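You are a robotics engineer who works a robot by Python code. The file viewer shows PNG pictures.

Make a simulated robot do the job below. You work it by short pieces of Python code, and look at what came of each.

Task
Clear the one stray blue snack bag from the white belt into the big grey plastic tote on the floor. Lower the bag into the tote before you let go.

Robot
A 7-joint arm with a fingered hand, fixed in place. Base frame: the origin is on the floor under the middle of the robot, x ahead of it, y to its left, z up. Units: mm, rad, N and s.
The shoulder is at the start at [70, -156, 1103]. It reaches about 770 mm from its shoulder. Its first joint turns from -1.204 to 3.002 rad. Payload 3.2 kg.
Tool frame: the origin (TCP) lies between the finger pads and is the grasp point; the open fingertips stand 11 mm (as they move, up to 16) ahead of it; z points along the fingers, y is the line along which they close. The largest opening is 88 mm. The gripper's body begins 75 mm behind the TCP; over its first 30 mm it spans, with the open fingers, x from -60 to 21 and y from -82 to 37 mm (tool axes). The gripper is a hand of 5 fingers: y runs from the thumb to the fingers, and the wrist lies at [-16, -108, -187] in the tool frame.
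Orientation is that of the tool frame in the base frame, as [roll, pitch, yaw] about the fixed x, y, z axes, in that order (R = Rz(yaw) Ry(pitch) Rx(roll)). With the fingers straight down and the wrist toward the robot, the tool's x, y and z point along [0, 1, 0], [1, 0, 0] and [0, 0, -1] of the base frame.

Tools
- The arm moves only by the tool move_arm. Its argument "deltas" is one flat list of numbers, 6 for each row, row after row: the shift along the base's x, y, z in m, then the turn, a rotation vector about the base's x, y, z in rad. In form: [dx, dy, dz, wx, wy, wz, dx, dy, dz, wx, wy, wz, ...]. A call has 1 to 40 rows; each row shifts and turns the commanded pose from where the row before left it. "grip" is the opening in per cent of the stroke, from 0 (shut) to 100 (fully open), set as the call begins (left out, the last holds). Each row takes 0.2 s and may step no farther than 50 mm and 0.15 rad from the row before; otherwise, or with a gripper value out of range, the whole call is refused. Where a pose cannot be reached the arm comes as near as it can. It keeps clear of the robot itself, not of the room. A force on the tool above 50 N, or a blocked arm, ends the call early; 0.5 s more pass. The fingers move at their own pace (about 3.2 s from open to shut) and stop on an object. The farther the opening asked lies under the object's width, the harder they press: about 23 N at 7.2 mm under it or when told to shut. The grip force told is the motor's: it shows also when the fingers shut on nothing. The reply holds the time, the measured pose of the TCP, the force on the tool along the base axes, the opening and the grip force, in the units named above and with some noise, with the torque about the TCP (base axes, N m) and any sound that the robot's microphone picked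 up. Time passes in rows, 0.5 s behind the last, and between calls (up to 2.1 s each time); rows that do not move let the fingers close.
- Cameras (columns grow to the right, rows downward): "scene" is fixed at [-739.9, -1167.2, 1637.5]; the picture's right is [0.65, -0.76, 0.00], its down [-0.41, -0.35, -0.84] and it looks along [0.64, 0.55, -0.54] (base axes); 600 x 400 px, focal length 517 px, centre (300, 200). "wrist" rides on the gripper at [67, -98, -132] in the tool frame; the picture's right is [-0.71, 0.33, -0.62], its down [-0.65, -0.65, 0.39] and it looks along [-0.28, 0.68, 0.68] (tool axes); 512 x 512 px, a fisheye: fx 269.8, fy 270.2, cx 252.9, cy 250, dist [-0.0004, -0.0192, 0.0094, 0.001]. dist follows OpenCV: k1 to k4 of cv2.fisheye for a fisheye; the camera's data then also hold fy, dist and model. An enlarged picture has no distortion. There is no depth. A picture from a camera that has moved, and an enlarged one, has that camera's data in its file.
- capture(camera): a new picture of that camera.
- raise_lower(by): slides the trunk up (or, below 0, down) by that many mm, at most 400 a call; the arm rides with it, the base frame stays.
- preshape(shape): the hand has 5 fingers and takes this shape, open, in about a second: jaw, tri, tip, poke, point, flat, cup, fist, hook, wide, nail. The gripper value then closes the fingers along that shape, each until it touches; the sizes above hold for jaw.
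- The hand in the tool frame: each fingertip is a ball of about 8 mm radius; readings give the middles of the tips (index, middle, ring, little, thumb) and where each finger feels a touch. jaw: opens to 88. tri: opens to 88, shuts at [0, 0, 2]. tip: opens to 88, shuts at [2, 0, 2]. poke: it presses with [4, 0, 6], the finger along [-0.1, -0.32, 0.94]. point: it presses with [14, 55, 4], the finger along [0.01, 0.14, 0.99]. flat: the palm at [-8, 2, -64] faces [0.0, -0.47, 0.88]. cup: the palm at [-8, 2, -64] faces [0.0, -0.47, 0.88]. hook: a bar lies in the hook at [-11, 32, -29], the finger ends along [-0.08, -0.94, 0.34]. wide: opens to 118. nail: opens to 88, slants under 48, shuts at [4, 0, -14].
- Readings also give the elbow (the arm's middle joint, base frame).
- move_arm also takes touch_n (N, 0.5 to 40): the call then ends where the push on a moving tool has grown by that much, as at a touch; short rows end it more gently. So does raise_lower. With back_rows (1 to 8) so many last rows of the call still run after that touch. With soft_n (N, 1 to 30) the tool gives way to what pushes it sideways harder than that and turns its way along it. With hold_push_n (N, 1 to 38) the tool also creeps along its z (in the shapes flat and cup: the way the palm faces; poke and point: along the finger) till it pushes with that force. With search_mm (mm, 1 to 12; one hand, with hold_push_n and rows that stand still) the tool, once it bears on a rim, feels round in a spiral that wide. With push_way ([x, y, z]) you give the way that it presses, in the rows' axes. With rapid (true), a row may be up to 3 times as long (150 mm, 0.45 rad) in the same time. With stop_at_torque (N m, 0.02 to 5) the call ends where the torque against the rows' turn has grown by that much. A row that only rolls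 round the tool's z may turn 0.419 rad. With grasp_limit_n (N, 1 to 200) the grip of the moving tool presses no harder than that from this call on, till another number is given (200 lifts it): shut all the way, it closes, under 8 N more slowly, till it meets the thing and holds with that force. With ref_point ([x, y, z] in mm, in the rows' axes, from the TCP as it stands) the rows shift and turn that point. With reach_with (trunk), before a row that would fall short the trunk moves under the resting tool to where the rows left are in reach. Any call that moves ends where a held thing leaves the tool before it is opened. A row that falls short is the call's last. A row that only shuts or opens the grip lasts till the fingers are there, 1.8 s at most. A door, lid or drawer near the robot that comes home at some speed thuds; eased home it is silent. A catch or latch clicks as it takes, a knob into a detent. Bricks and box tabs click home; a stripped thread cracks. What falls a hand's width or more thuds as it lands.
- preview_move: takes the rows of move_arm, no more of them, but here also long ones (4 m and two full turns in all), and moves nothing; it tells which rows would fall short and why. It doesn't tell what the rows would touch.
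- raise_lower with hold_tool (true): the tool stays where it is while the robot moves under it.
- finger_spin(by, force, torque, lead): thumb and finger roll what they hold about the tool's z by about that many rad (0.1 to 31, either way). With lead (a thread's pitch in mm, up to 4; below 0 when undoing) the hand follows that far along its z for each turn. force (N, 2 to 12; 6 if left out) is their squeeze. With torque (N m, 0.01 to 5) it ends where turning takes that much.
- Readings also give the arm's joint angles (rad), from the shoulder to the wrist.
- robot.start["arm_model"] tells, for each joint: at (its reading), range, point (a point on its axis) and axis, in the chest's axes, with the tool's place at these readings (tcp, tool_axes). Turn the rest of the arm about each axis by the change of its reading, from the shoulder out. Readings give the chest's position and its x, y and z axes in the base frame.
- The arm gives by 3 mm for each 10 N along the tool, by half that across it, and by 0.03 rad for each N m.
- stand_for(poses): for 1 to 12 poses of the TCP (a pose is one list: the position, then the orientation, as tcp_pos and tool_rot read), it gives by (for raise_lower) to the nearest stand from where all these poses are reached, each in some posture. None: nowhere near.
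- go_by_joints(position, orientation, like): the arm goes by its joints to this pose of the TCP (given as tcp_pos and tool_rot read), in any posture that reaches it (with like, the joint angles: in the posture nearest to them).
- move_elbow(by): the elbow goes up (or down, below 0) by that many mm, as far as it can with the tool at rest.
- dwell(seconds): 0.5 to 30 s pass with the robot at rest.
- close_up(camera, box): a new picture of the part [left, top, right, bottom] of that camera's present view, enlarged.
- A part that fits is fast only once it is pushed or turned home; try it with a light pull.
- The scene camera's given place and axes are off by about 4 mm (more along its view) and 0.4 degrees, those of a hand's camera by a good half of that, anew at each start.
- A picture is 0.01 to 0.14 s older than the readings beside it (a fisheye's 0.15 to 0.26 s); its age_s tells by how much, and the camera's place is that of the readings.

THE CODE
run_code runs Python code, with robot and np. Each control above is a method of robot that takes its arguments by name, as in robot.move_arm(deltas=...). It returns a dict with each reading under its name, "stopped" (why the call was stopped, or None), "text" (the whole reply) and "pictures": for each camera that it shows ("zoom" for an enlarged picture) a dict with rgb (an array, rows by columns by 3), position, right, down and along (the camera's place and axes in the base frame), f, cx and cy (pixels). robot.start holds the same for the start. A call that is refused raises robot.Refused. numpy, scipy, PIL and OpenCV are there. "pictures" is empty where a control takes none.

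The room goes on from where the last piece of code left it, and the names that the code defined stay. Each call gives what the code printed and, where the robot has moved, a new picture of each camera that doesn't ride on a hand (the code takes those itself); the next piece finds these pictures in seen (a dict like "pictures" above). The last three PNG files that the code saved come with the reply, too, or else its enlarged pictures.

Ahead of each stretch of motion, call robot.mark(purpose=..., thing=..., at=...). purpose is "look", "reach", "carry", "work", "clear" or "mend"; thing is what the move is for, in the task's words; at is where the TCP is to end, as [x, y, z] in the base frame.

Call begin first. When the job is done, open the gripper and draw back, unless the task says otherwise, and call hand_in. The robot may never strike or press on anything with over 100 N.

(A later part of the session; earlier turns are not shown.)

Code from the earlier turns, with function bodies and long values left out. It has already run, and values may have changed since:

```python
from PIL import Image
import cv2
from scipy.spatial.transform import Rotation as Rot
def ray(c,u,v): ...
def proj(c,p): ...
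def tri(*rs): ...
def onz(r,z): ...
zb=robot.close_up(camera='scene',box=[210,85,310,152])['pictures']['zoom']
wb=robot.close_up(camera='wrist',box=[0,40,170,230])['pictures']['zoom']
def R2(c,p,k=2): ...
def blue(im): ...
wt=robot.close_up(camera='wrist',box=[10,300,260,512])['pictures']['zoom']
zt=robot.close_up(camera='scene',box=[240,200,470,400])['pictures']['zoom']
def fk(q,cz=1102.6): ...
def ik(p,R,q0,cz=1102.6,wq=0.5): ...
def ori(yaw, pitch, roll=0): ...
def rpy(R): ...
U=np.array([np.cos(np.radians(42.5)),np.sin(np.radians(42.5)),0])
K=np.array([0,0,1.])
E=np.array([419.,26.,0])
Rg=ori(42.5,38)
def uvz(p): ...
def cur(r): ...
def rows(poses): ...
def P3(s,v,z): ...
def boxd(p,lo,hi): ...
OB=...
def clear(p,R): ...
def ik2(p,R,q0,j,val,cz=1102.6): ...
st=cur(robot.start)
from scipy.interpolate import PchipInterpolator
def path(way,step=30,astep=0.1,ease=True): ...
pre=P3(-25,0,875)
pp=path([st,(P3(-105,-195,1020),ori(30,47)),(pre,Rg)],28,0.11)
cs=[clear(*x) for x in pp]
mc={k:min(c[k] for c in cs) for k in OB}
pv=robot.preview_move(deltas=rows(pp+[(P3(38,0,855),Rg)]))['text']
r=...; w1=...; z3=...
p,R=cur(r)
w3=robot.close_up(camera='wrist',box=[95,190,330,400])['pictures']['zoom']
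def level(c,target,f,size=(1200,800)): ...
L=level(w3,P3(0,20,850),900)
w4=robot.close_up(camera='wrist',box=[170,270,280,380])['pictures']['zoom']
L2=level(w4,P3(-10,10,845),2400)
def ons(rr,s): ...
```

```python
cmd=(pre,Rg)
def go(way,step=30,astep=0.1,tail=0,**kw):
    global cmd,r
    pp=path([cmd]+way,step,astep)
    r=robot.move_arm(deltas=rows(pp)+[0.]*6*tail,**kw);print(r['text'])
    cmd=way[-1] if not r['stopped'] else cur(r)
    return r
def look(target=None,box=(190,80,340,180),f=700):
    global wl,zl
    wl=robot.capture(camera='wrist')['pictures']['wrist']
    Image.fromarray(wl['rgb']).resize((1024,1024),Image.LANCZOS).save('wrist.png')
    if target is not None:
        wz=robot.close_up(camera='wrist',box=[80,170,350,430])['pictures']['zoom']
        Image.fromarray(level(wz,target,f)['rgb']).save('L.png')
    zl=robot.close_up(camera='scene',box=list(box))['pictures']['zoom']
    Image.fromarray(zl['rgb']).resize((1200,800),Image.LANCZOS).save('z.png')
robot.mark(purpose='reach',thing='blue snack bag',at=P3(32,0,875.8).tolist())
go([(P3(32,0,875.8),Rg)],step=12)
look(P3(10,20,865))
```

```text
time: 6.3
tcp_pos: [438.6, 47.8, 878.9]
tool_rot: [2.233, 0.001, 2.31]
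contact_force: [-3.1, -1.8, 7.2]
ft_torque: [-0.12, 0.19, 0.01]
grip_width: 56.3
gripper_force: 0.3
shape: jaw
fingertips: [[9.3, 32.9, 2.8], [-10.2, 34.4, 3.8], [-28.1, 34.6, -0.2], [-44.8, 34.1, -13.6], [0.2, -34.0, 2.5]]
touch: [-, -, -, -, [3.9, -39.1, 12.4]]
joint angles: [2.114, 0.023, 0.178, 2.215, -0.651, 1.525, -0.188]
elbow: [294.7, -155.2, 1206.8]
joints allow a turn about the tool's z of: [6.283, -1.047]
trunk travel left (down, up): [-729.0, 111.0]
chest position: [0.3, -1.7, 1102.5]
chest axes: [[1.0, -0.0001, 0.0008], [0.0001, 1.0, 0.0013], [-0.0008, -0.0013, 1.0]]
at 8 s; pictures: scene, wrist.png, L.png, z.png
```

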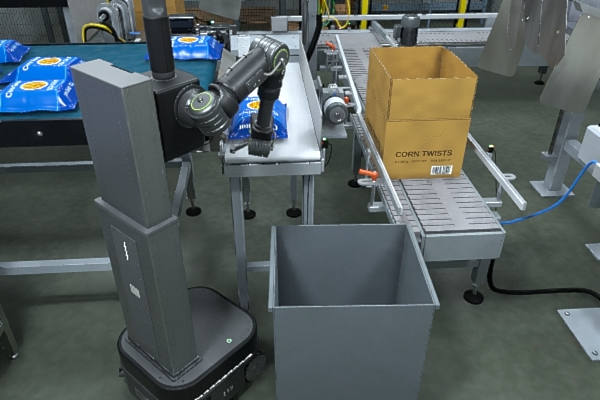

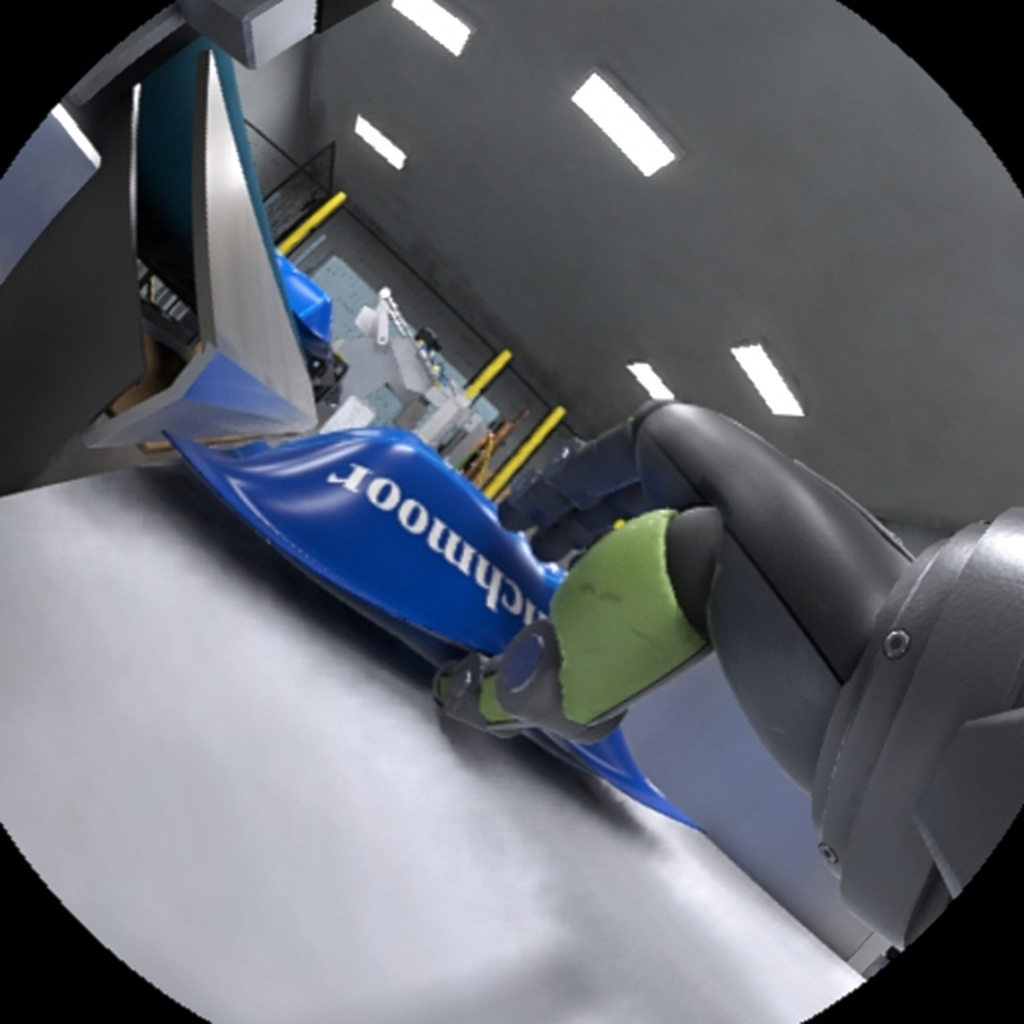

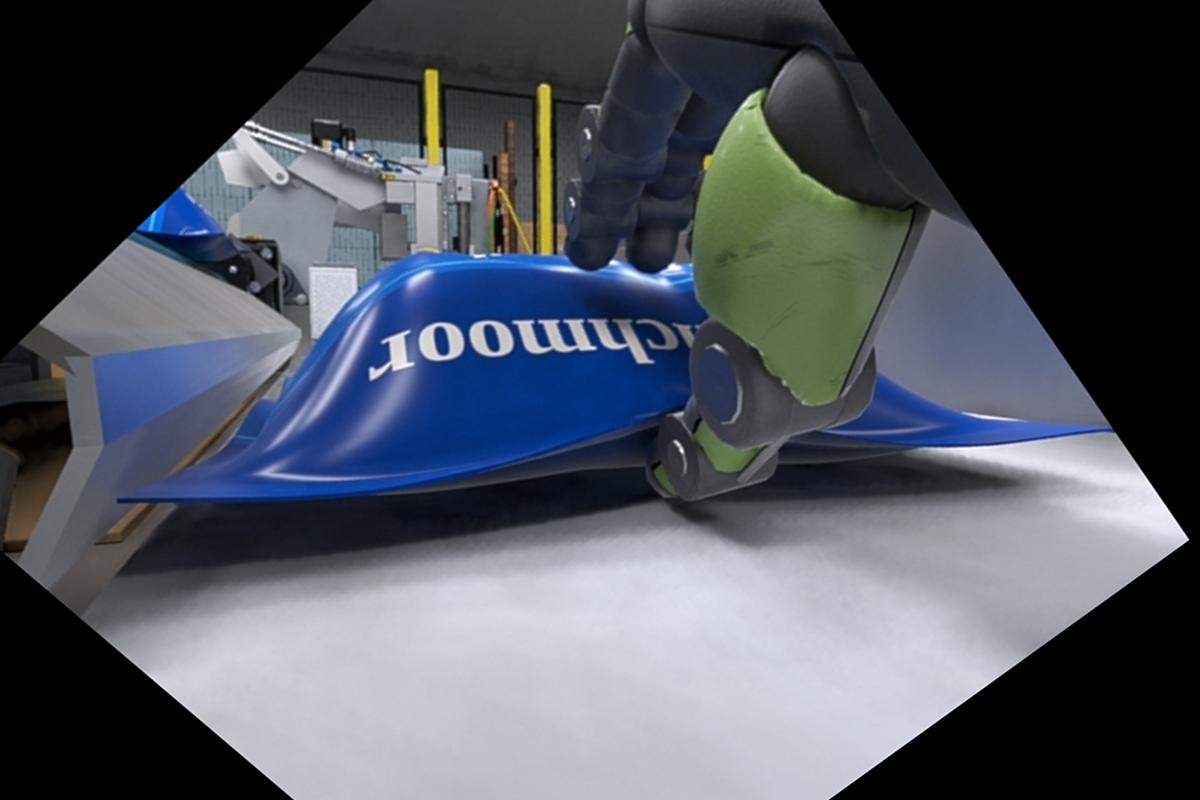

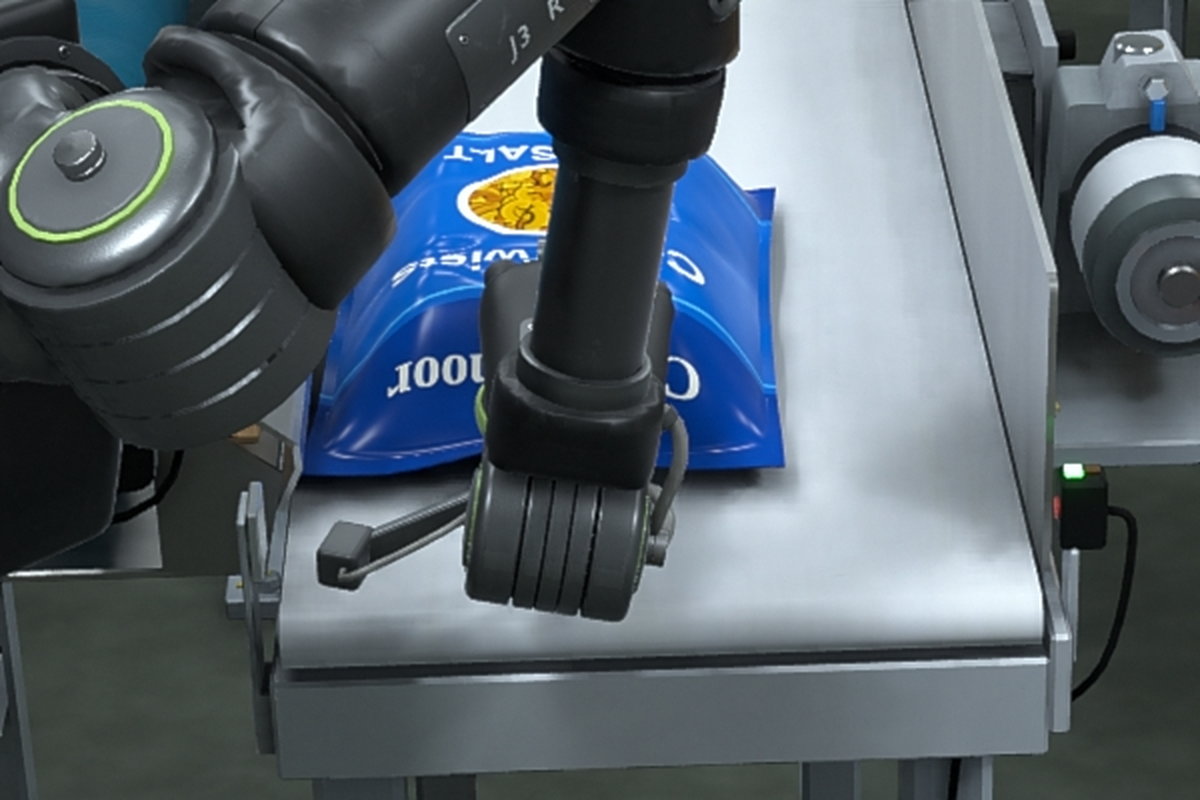

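```python
r=robot.move_arm(deltas=[0.]*6*10,grip=0);print(r['text'])
look(P3(10,20,865))
```

```text
time: 13.7
tcp_pos: [440.9, 48.7, 876.5]
tool_rot: [2.233, 0.001, 2.31]
contact_force: [-0.5, 0.4, 0.7]
mean force: [-0.05, -0.26, 0.6]
ft_torque: [0.04, -0.02, 0.03]
grip_width: 7.0
gripper_force: 23.4
shape: jaw
fingertips: [[10.2, 22.1, 2.6], [-10.0, 18.5, 7.1], [-27.1, 14.7, 0.6], [-43.5, 15.6, -12.3], [-0.2, 7.9, -4.0]]
joint angles: [2.103, 0.021, 0.18, 2.208, -0.649, 1.531, -0.192]
elbow: [295.7, -159.9, 1203.4]
joints allow a turn about the tool's z of: [6.283, -1.047]
trunk travel left (down, up): [-729.0, 111.0]
chest position: [1.6, -1.5, 1102.6]
chest axes: [[1.0, 0.0, -0.0006], [0.0, 1.0, 0.0008], [0.0006, -0.0008, 1.0]]
at 16 s; pictures: scene, wrist.png, L.png, z.png
```

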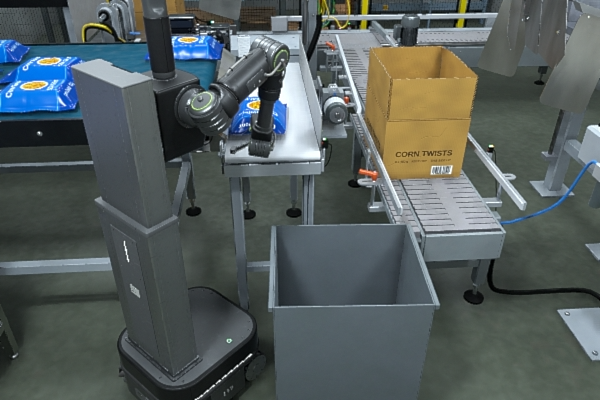

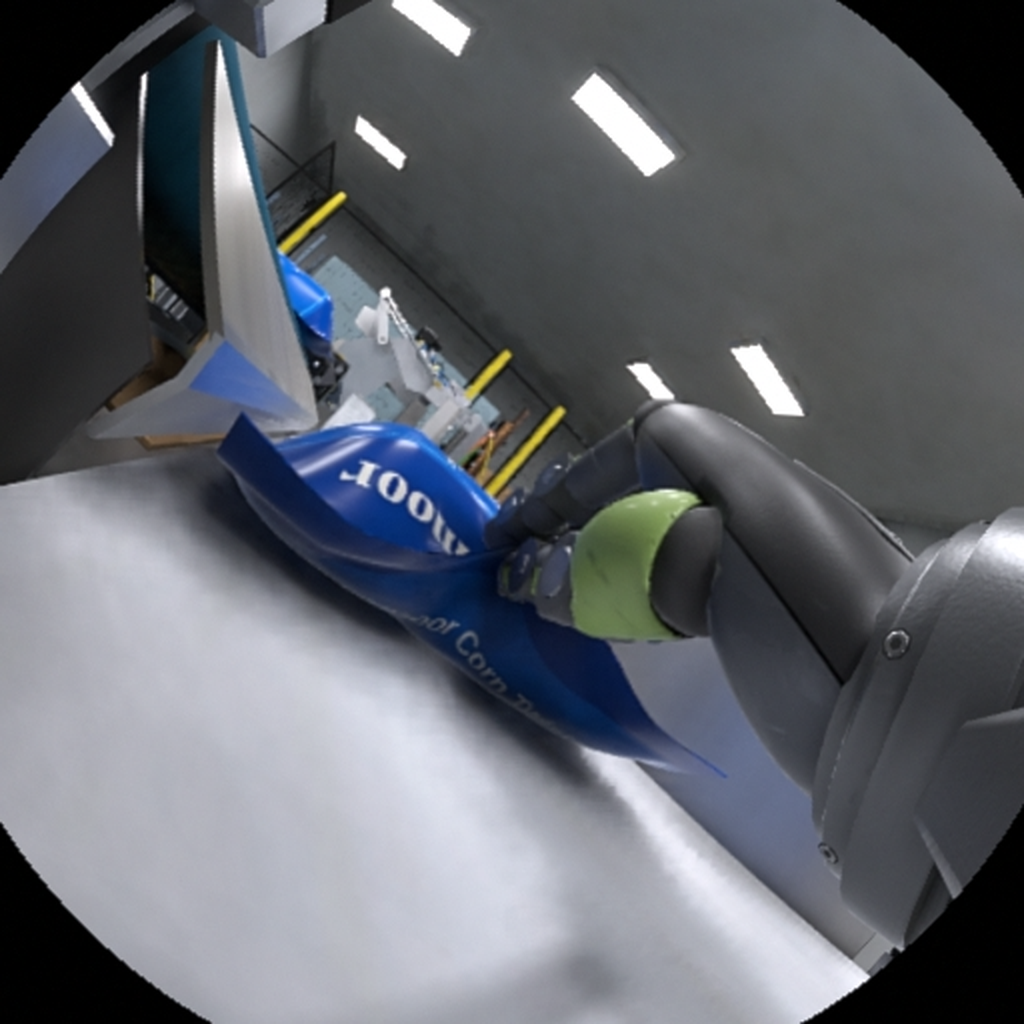

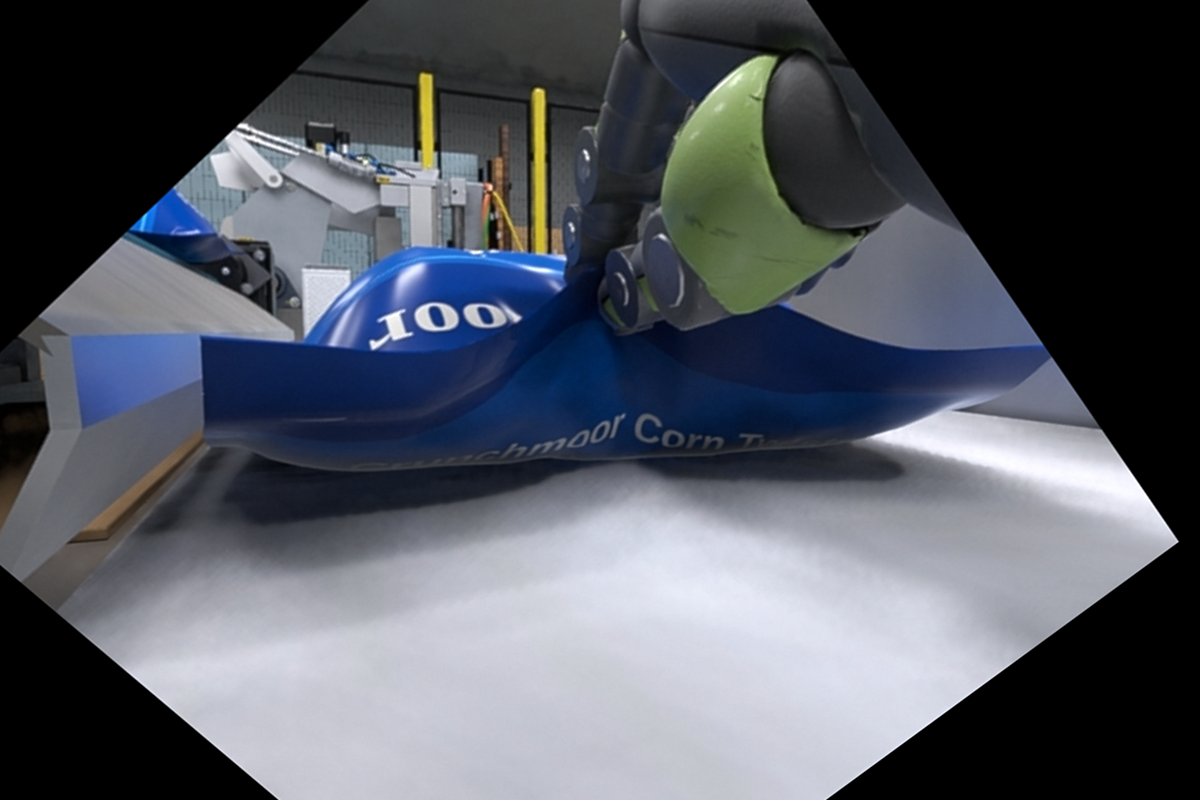

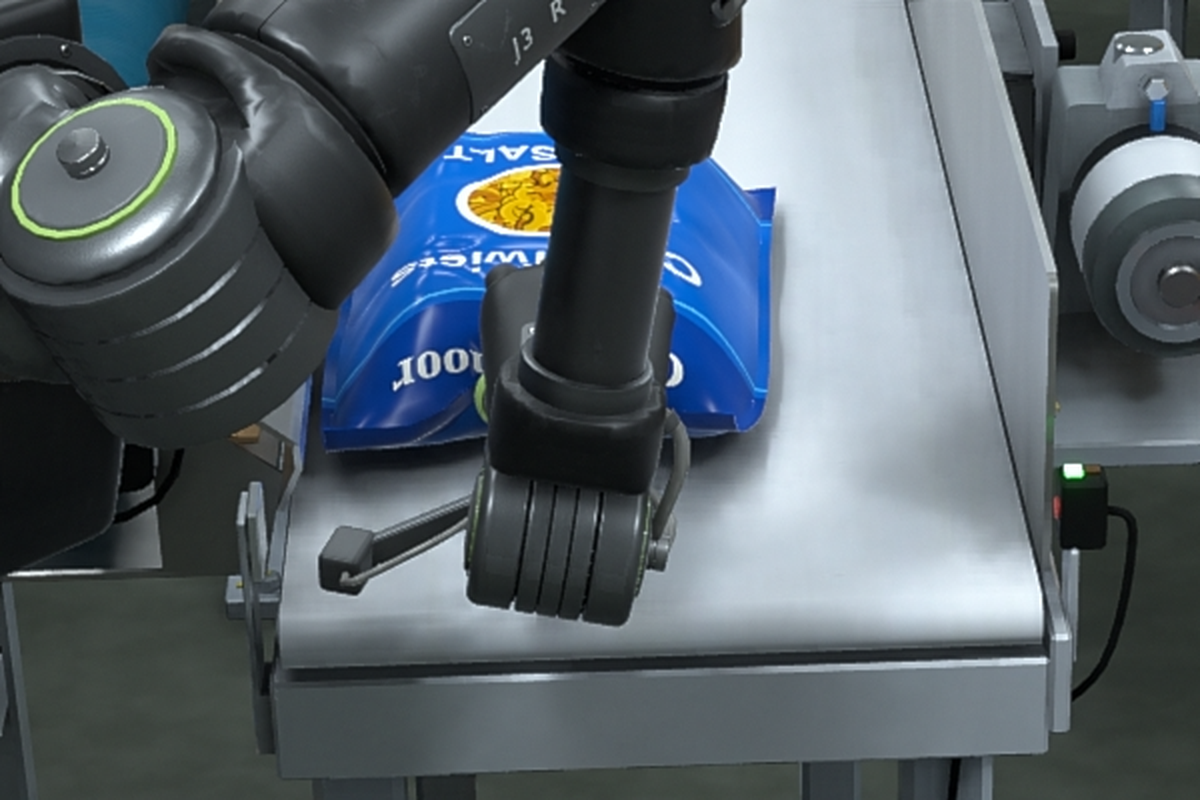

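```python
t=tri(R2(w1,(279,185)),R2(wl,(262,57)));print('grey block',uvz(t[0]),t[1])
t=tri(R2(w1,(243,160)),R2(wl,(219,42)));print('plate',uvz(t[0]),t[1])
for n,a,b in [('fl',(286,104),(447,215)),('fr',(805,99),(925,145)),('nr',(914,418),(982,474)),('nl',(280,428),(337,985))]:
    print(n,tri(R2(zt,a),R2(wt,b)),onz(R2(wt,b),560))
for n,b in [('fl',(509,252)),('fr',(806,195)),('nr',(826,404)),('nl',(477,577))]: print('floor',n,onz(R2(wt,b),10))
TC=np.array([372,-412,0.]);print(uvz(TC))
cands={
'a':[(P3(90,-15,1030),ori(40,42)),(P3(110,-40,1210),ori(35,50)),(P3(-130,-130,1215),ori(15,60)),(TC+1080*K,ori(-20,80)),(TC+720*K,ori(-40,100))],
'b':[(P3(90,-15,1030),ori(42,38)),(P3(110,-40,1210),ori(42,38)),(P3(-130,-130,1215),ori(42,45)),(TC+1080*K,ori(10,65)),(TC+720*K,ori(-30,100))],
'c':[(P3(90,-25,1030),ori(42,38)),(P3(80,-60,1210),ori(42,45)),(P3(-130,-140,1215),ori(30,55)),(TC+1080*K,ori(0,75)),(TC+720*K,ori(-40,100))],
'd':[(P3(90,-25,1030),ori(42,38)),(P3(130,-60,1230),ori(35,40)),(P3(0,-200,1330),ori(10,40)),(TC+1150*K,ori(-20,70)),(TC+720*K,ori(-40,100))],
'e':[(P3(70,-25,1030),ori(42,45)),(P3(60,-70,1200),ori(42,55)),(P3(-130,-140,1200),ori(40,65)),(TC+1080*K,ori(20,80)),(TC+720*K,ori(0,100))],
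}
for k,wy in cands.items():
    pp=path([cmd]+wy,42,0.14);print(k,len(pp),robot.preview_move(deltas=rows(pp))['text'].split('\n')[0])
```

```text
grey block [-49. 134. 918.] [0.8, 0.8]
plate [-37. 155. 921.] [1.3, 1.3]
fl (array([369.6, -98.3, 545.8]), [2.6, 2.6]) [ 371.1 -103.   560. ]
fr (array([ 683.1, -453.4,  550.8]), [3.9, 3.9]) [ 682.2 -452.8  560. ]
nr (array([ 381.4, -728.6,  547.7]), [3.8, 3.8]) [ 383.7 -722.4  560. ]
nl (array([  59.4, -380.9,  550.8]), [1.8, 1.8]) [  65.  -379.9  560. ]
floor fl [ 369.6 -104.2   10. ]
floor fr [ 684.1 -457.1   10. ]
floor nr [ 382.5 -732.8   10. ]
floor nl [  65.5 -380.    10. ]
[-331. -291.    0.]
a 33 every row is in reach
b 33 would fall short: row 14, 15, 16, 17, 18, 19, 20, 21, 22, 23, 24, 25, 26, 27, 28, 29 (row 14: joint 1, 7 at its end (1 is at the shoulder); short by 10.0 mm and 0.017 rad; another posture of the arm reaches the last pose; with reach_with the robot looks for a place from which the rows are in reach)
c 33 every row is in reach
d 37 every row is in reach
e 32 every row is in reach
at 20 s; pictures: scene
```

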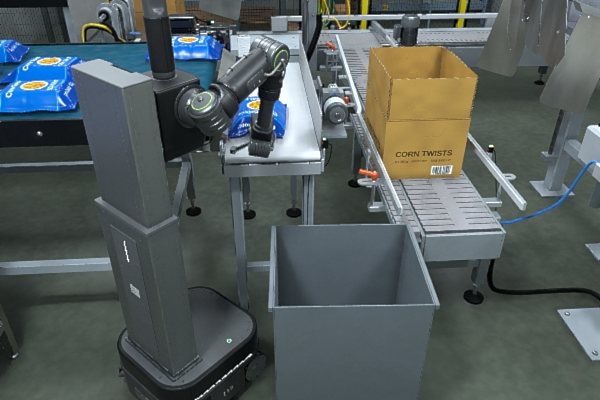

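```python
TC=np.array([375,-418,0.])
robot.mark(purpose='carry',thing='blue snack bag',at=[375,-418,250])
go([(P3(85,-15,1030),ori(40,43)),(P3(110,-40,1225),ori(35,52))],step=22,tail=2)
look(box=(180,0,390,180))
```

```text
time: 22.1
tcp_pos: [458.8, 61.9, 926.8]
tool_rot: [2.261, -0.001, 2.305]
contact_force: [0.2, -0.6, -0.2]
ft_torque: [0.01, -0.01, 0.0]
grip_width: 0.2
gripper_force: 0.1
shape: jaw
fingertips: [[8.9, 20.5, 3.0], [-9.6, 0.2, 1.9], [-27.1, 6.4, 1.2], [-44.2, 14.4, -11.9], [3.3, 4.0, -1.2]]
joint angles: [2.337, 0.044, 0.243, 2.278, -0.583, 1.349, -0.127]
elbow: [268.9, -158.2, 1256.3]
joints allow a turn about the tool's z of: [6.283, -1.047]
trunk travel left (down, up): [-729.0, 111.0]
chest position: [1.3, -1.2, 1102.6]
chest axes: [[1.0, 0.0, -0.0002], [0.0, 1.0, 0.0005], [0.0002, -0.0005, 1.0]]
stopped in row 4: the held thing left the tool; the commanded pose is now the measured one
at 24 s; pictures: scene, wrist.png, z.png
```

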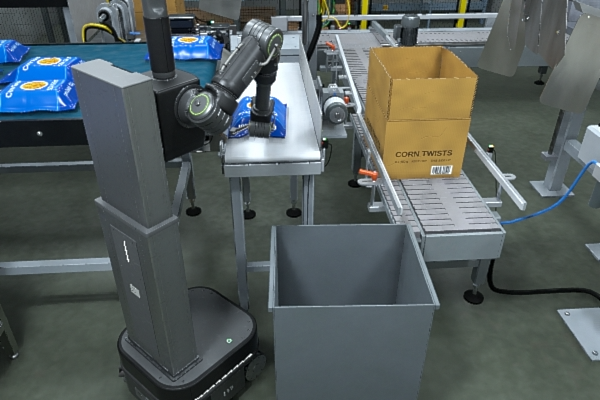

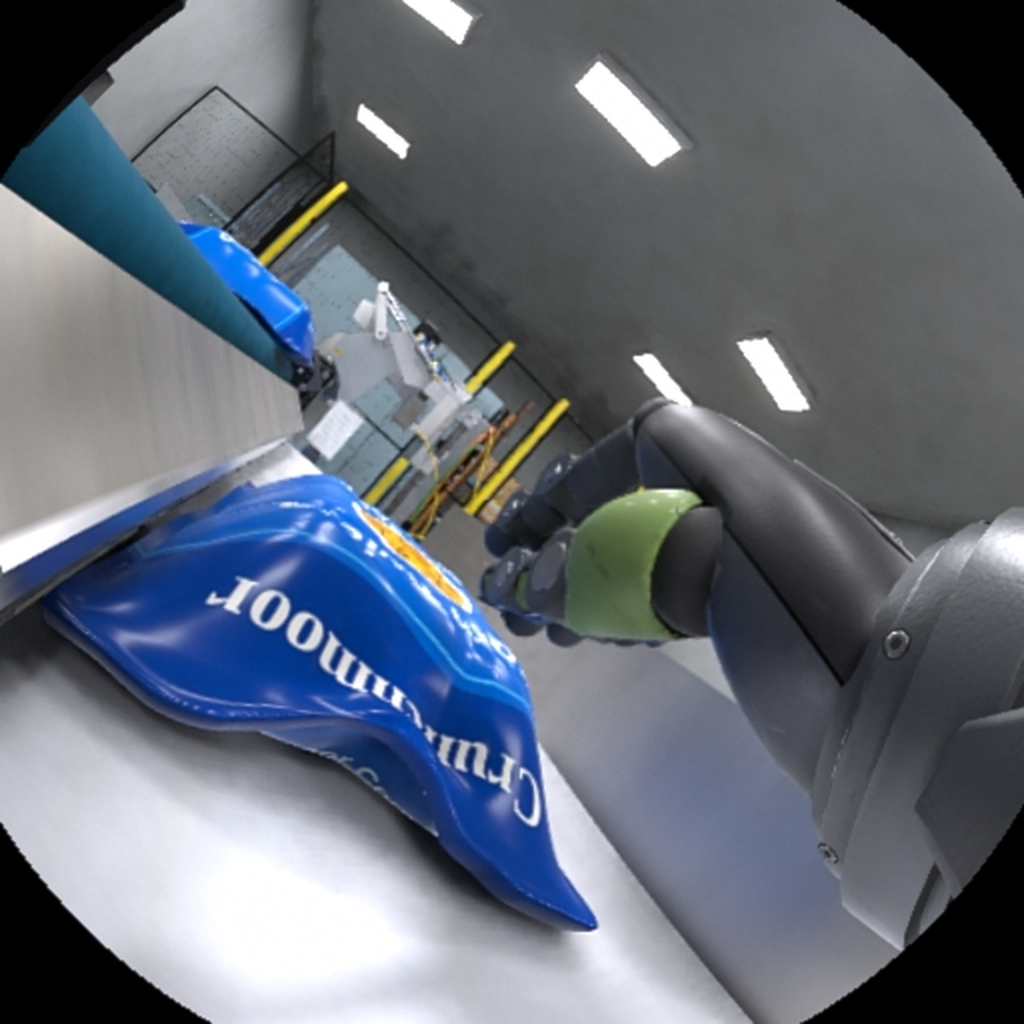

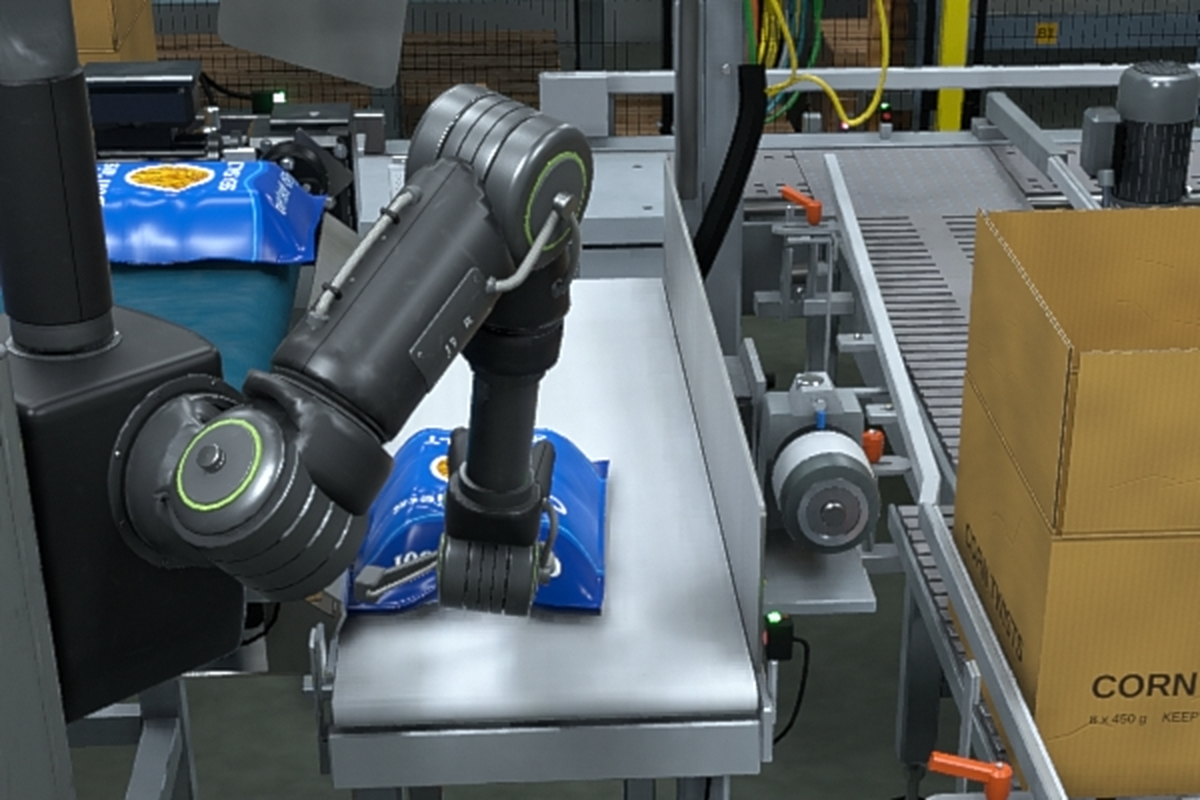

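```python
print(uvz(cmd[0]),uvz(wl['position']))
w5=robot.close_up(camera='wrist',box=[20,210,320,490])['pictures']['zoom']
L5=level(w5,P3(20,15,875),560);Image.fromarray((255*(L5['rgb']/255.)**.75).astype('u1')).save('L.png')
w6=robot.close_up(camera='wrist',box=[100,290,270,460])['pictures']['zoom']
L6=level(w6,P3(10,0,875),1300);Image.fromarray((255*(L6['rgb']/255.)**.7).astype('u1')).save('L2.png')
z5=robot.close_up(camera='scene',box=[210,85,310,152])['pictures']['zoom']
Image.fromarray(z5['rgb']).resize((1200,800),Image.LANCZOS).save('z.png')
```

```text
[ 54.  -0. 927.] [-110.   67.  934.]
at 25 s; pictures: L.png, L2.png, z.png
```

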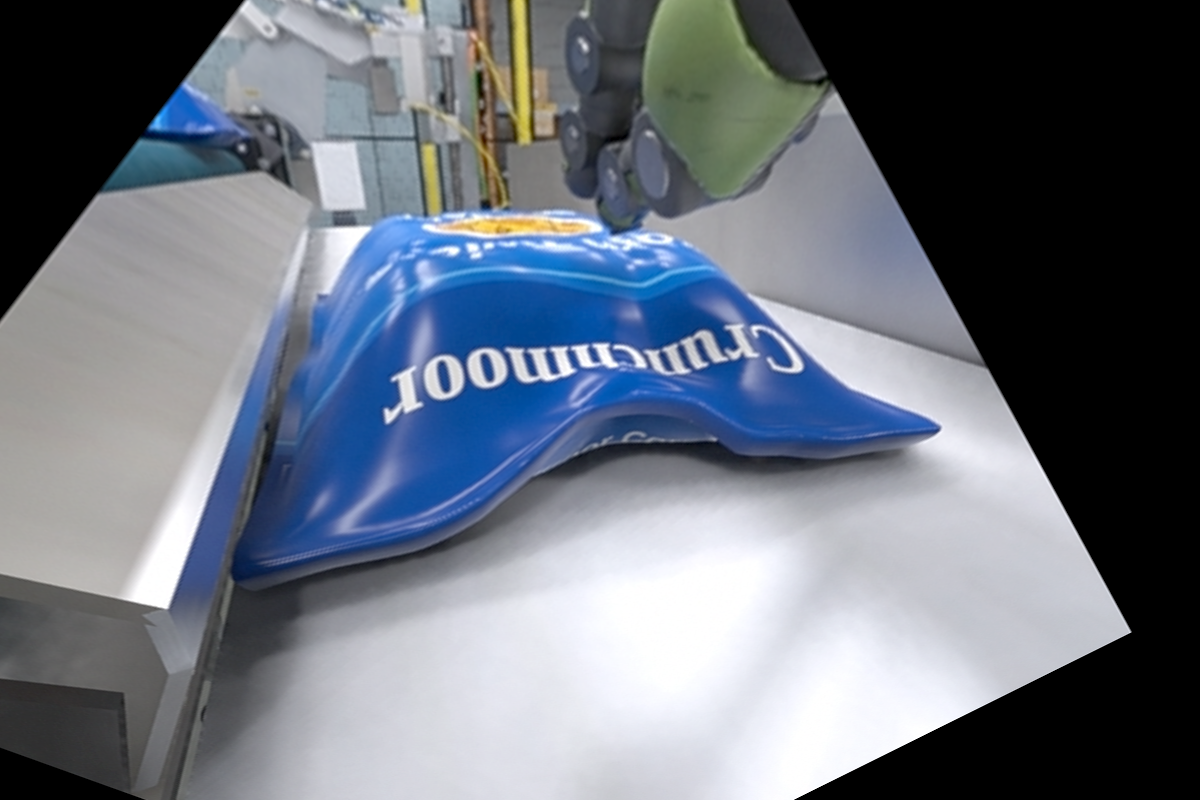

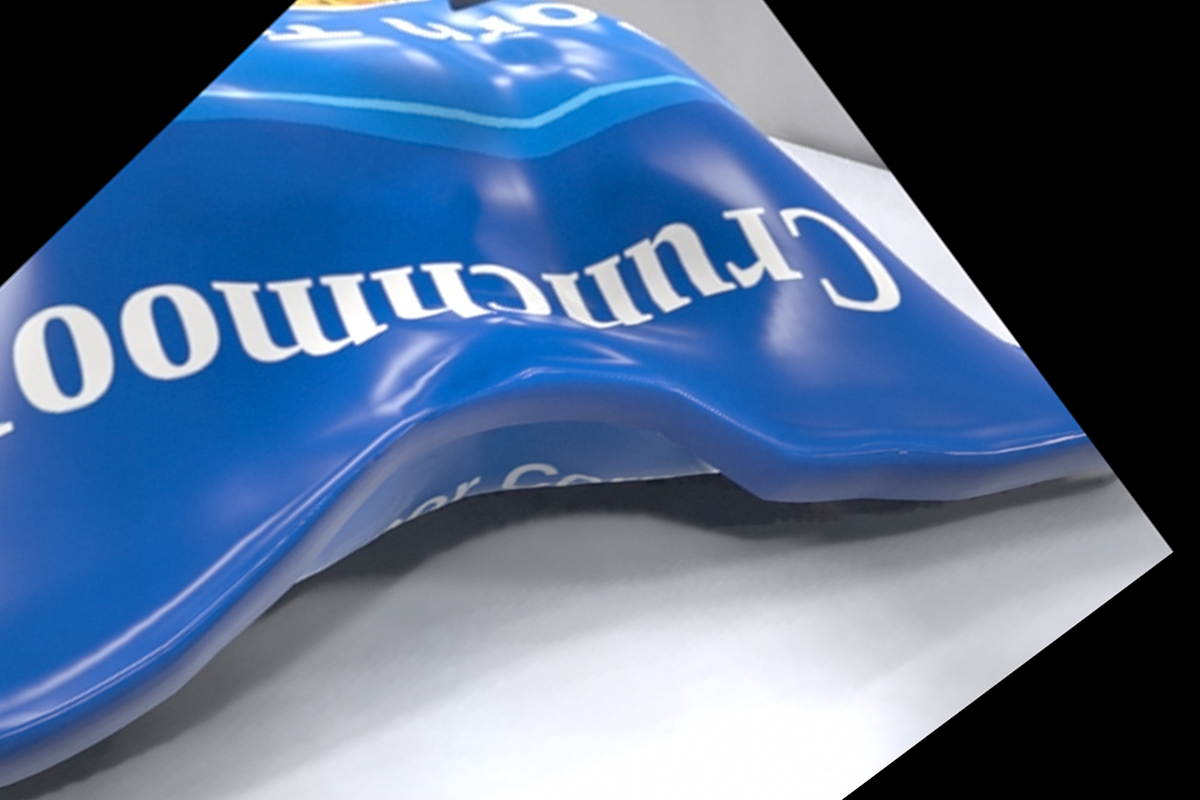

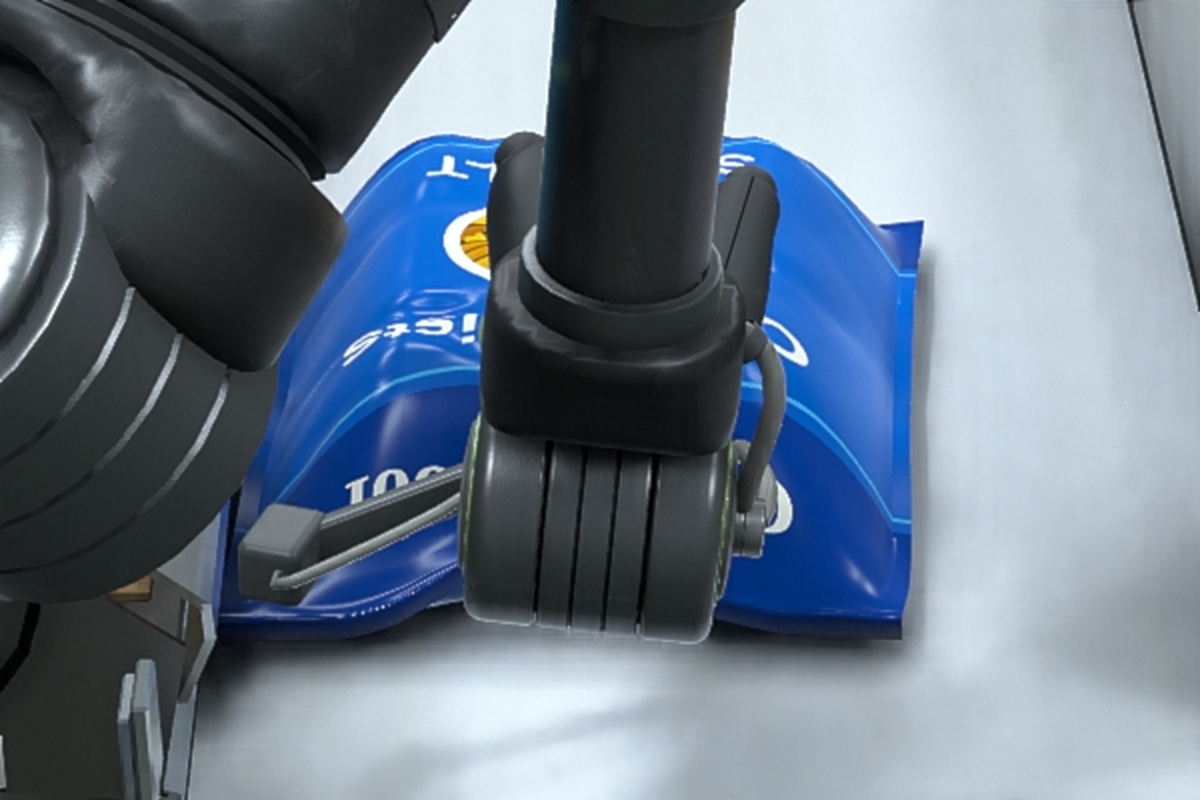

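```python
for s_ in (-15,-5,5): print([uvz(ons(ray(L6,*x),s_)) for x in [(400,470),(560,421),(560,375),(690,445)]])
print('contact line',[uvz(onz(ray(L6,*x),841)) for x in [(470,497),(560,487),(700,475)]])
Rg2=ori(42.5,30)
wy=[(P3(14,-3,925),ori(42.5,35)),(P3(0,-4,910),ori(42.5,31)),(P3(10,-4,900),Rg2)]
pp=path([cmd]+wy,6,0.05);print(len(pp))
pv=robot.preview_move(deltas=rows(pp+[(P3(100,-4,898),Rg2)]))['text'];print(pv)
if pv.startswith('every'):
    robot.mark(purpose='mend',thing='blue snack bag',at=P3(100,-4,898).tolist())
    go(wy,6,0.05,grip=100)
    look(P3(10,10,870))
```

```text
[array([-15.,  33., 885.]), array([-15.,  18., 886.]), array([-15.,  18., 891.]), array([-15.,   4., 881.])]
[array([ -5.,  30., 880.]), array([ -5.,  13., 881.]), array([ -5.,  13., 886.]), array([ -5.,  -3., 875.])]
[array([  5.,  26., 875.]), array([  5.,   8., 876.]), array([  5.,   8., 881.]), array([  5.,  -9., 869.])]
contact line [array([ 56.,  -2., 841.]), array([ 52., -16., 841.]), array([ 45., -37., 841.])]
16
every row is in reach
fingertips at the last pose, as now bent (base frame): [[491.0, 98.0, 902.0], [506.0, 84.0, 898.0], [516.0, 71.0, 901.0], [518.0, 51.0, 908.0], [493.0, 88.0, 893.0]]
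time: 28.4
tcp_pos: [430.0, 27.5, 899.6]
tool_rot: [2.098, -0.004, 2.309]
contact_force: [0.1, 0.7, 0.6]
ft_torque: [-0.03, 0.0, 0.0]
grip_width: 86.3
gripper_force: 0.0
shape: jaw
fingertips: [[8.6, 49.3, -1.0], [-9.8, 52.2, 2.5], [-26.9, 49.8, 0.3], [-45.8, 46.5, -19.8], [-0.2, -53.1, 1.2]]
joint angles: [2.084, 0.084, 0.122, 2.248, -0.764, 1.705, -0.216]
elbow: [301.6, -173.3, 1201.6]
joints allow a turn about the tool's z of: [5.76, -1.047]
trunk travel left (down, up): [-729.0, 111.0]
chest position: [1.7, -1.4, 1102.7]
chest axes: [[1.0, 0.0, -0.0006], [0.0, 1.0, 0.0008], [0.0006, -0.0008, 1.0]]
at 29 s; pictures: scene, wrist.png, L.png, z.png
```

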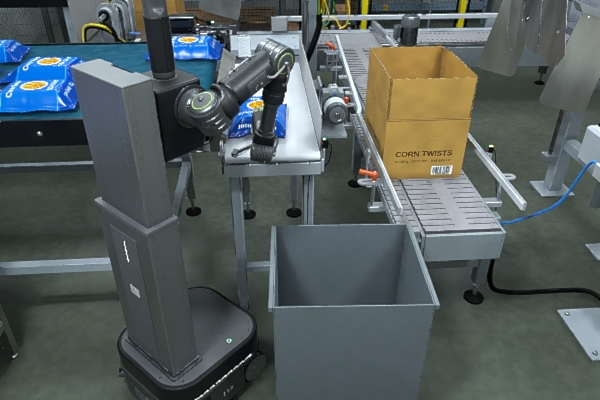

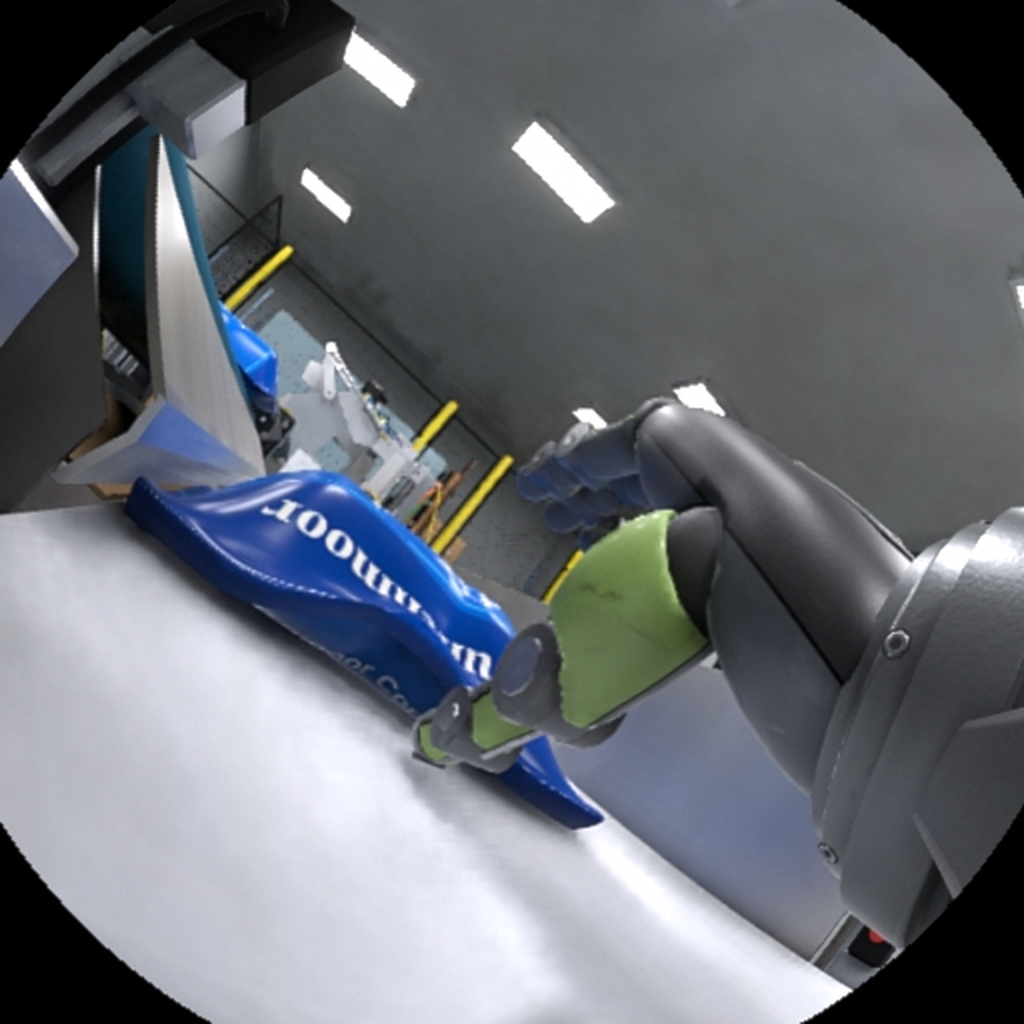

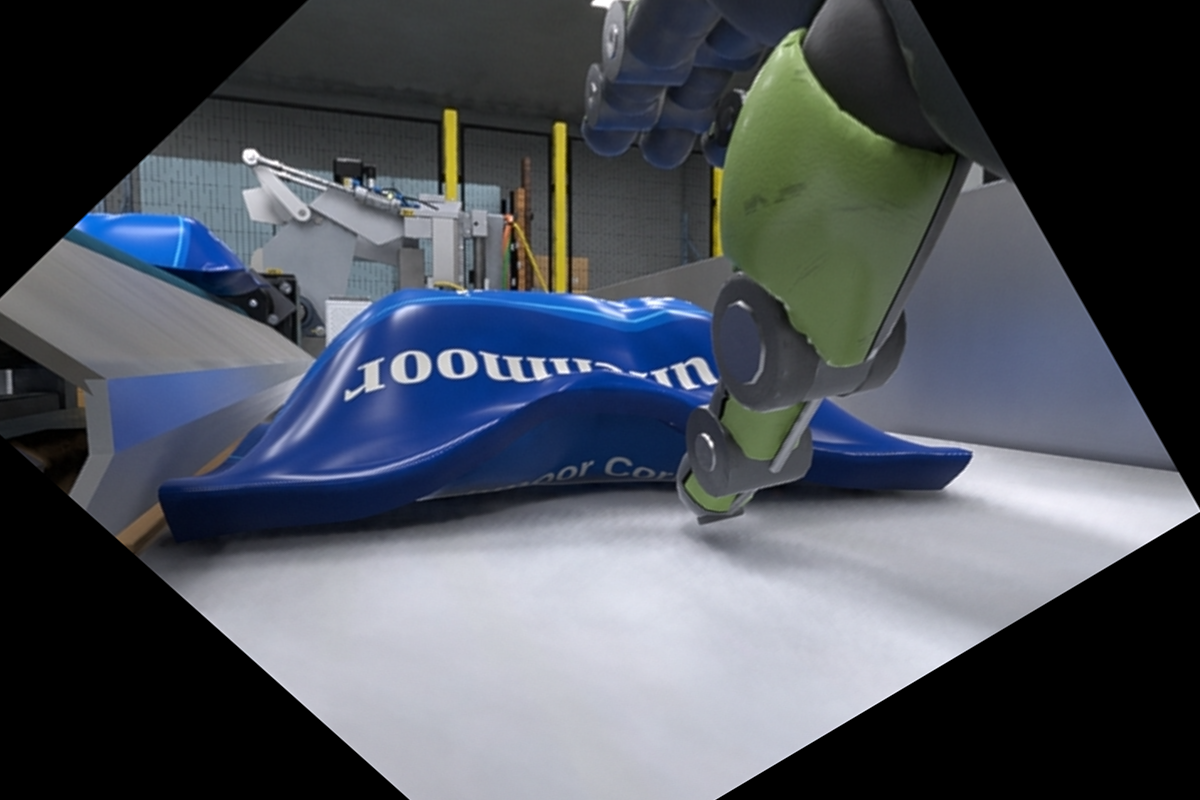

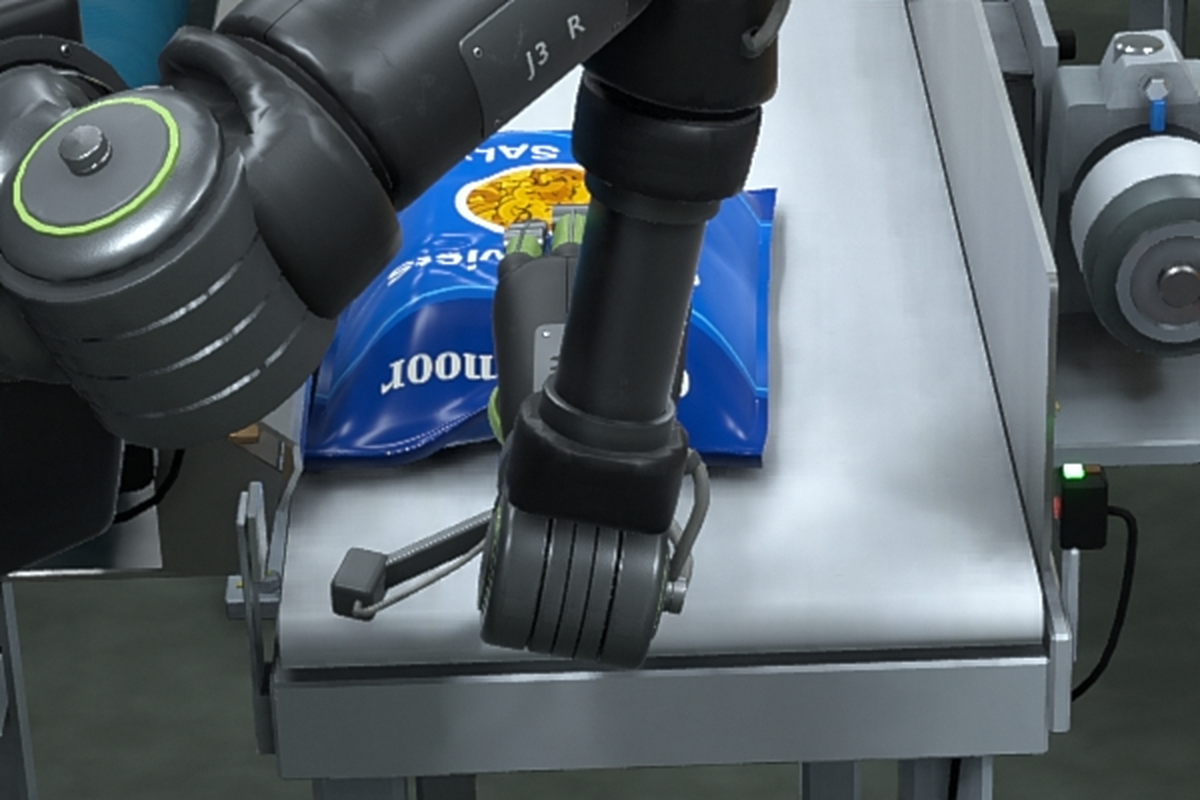

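```python
robot.mark(purpose='mend',thing='blue snack bag',at=P3(100,3,897.5).tolist())
go([(P3(35,2,898),Rg2),(P3(100,3,897.5),Rg2)],step=12)
look(P3(50,10,880))
```

```text
time: 31.0
tcp_pos: [490.5, 95.6, 898.0]
tool_rot: [2.1, -0.004, 2.306]
contact_force: [-0.7, -1.4, -0.3]
ft_torque: [-0.07, 0.06, 0.0]
grip_width: 87.1
gripper_force: 0.1
shape: jaw
fingertips: [[8.6, 49.3, -1.0], [-9.8, 52.2, 2.5], [-26.9, 49.8, 0.3], [-45.8, 46.5, -19.8], [-0.2, -53.1, 1.2]]
joint angles: [2.025, 0.005, 0.304, 1.981, -0.614, 1.478, -0.185]
elbow: [303.9, -146.8, 1189.2]
joints allow a turn about the tool's z of: [6.283, -1.047]
trunk travel left (down, up): [-729.0, 111.0]
chest position: [1.7, -1.5, 1102.6]
chest axes: [[1.0, 0.0, -0.0006], [0.0, 1.0, 0.0009], [0.0006, -0.0009, 1.0]]
at 34 s; pictures: scene, wrist.png, L.png, z.png
```

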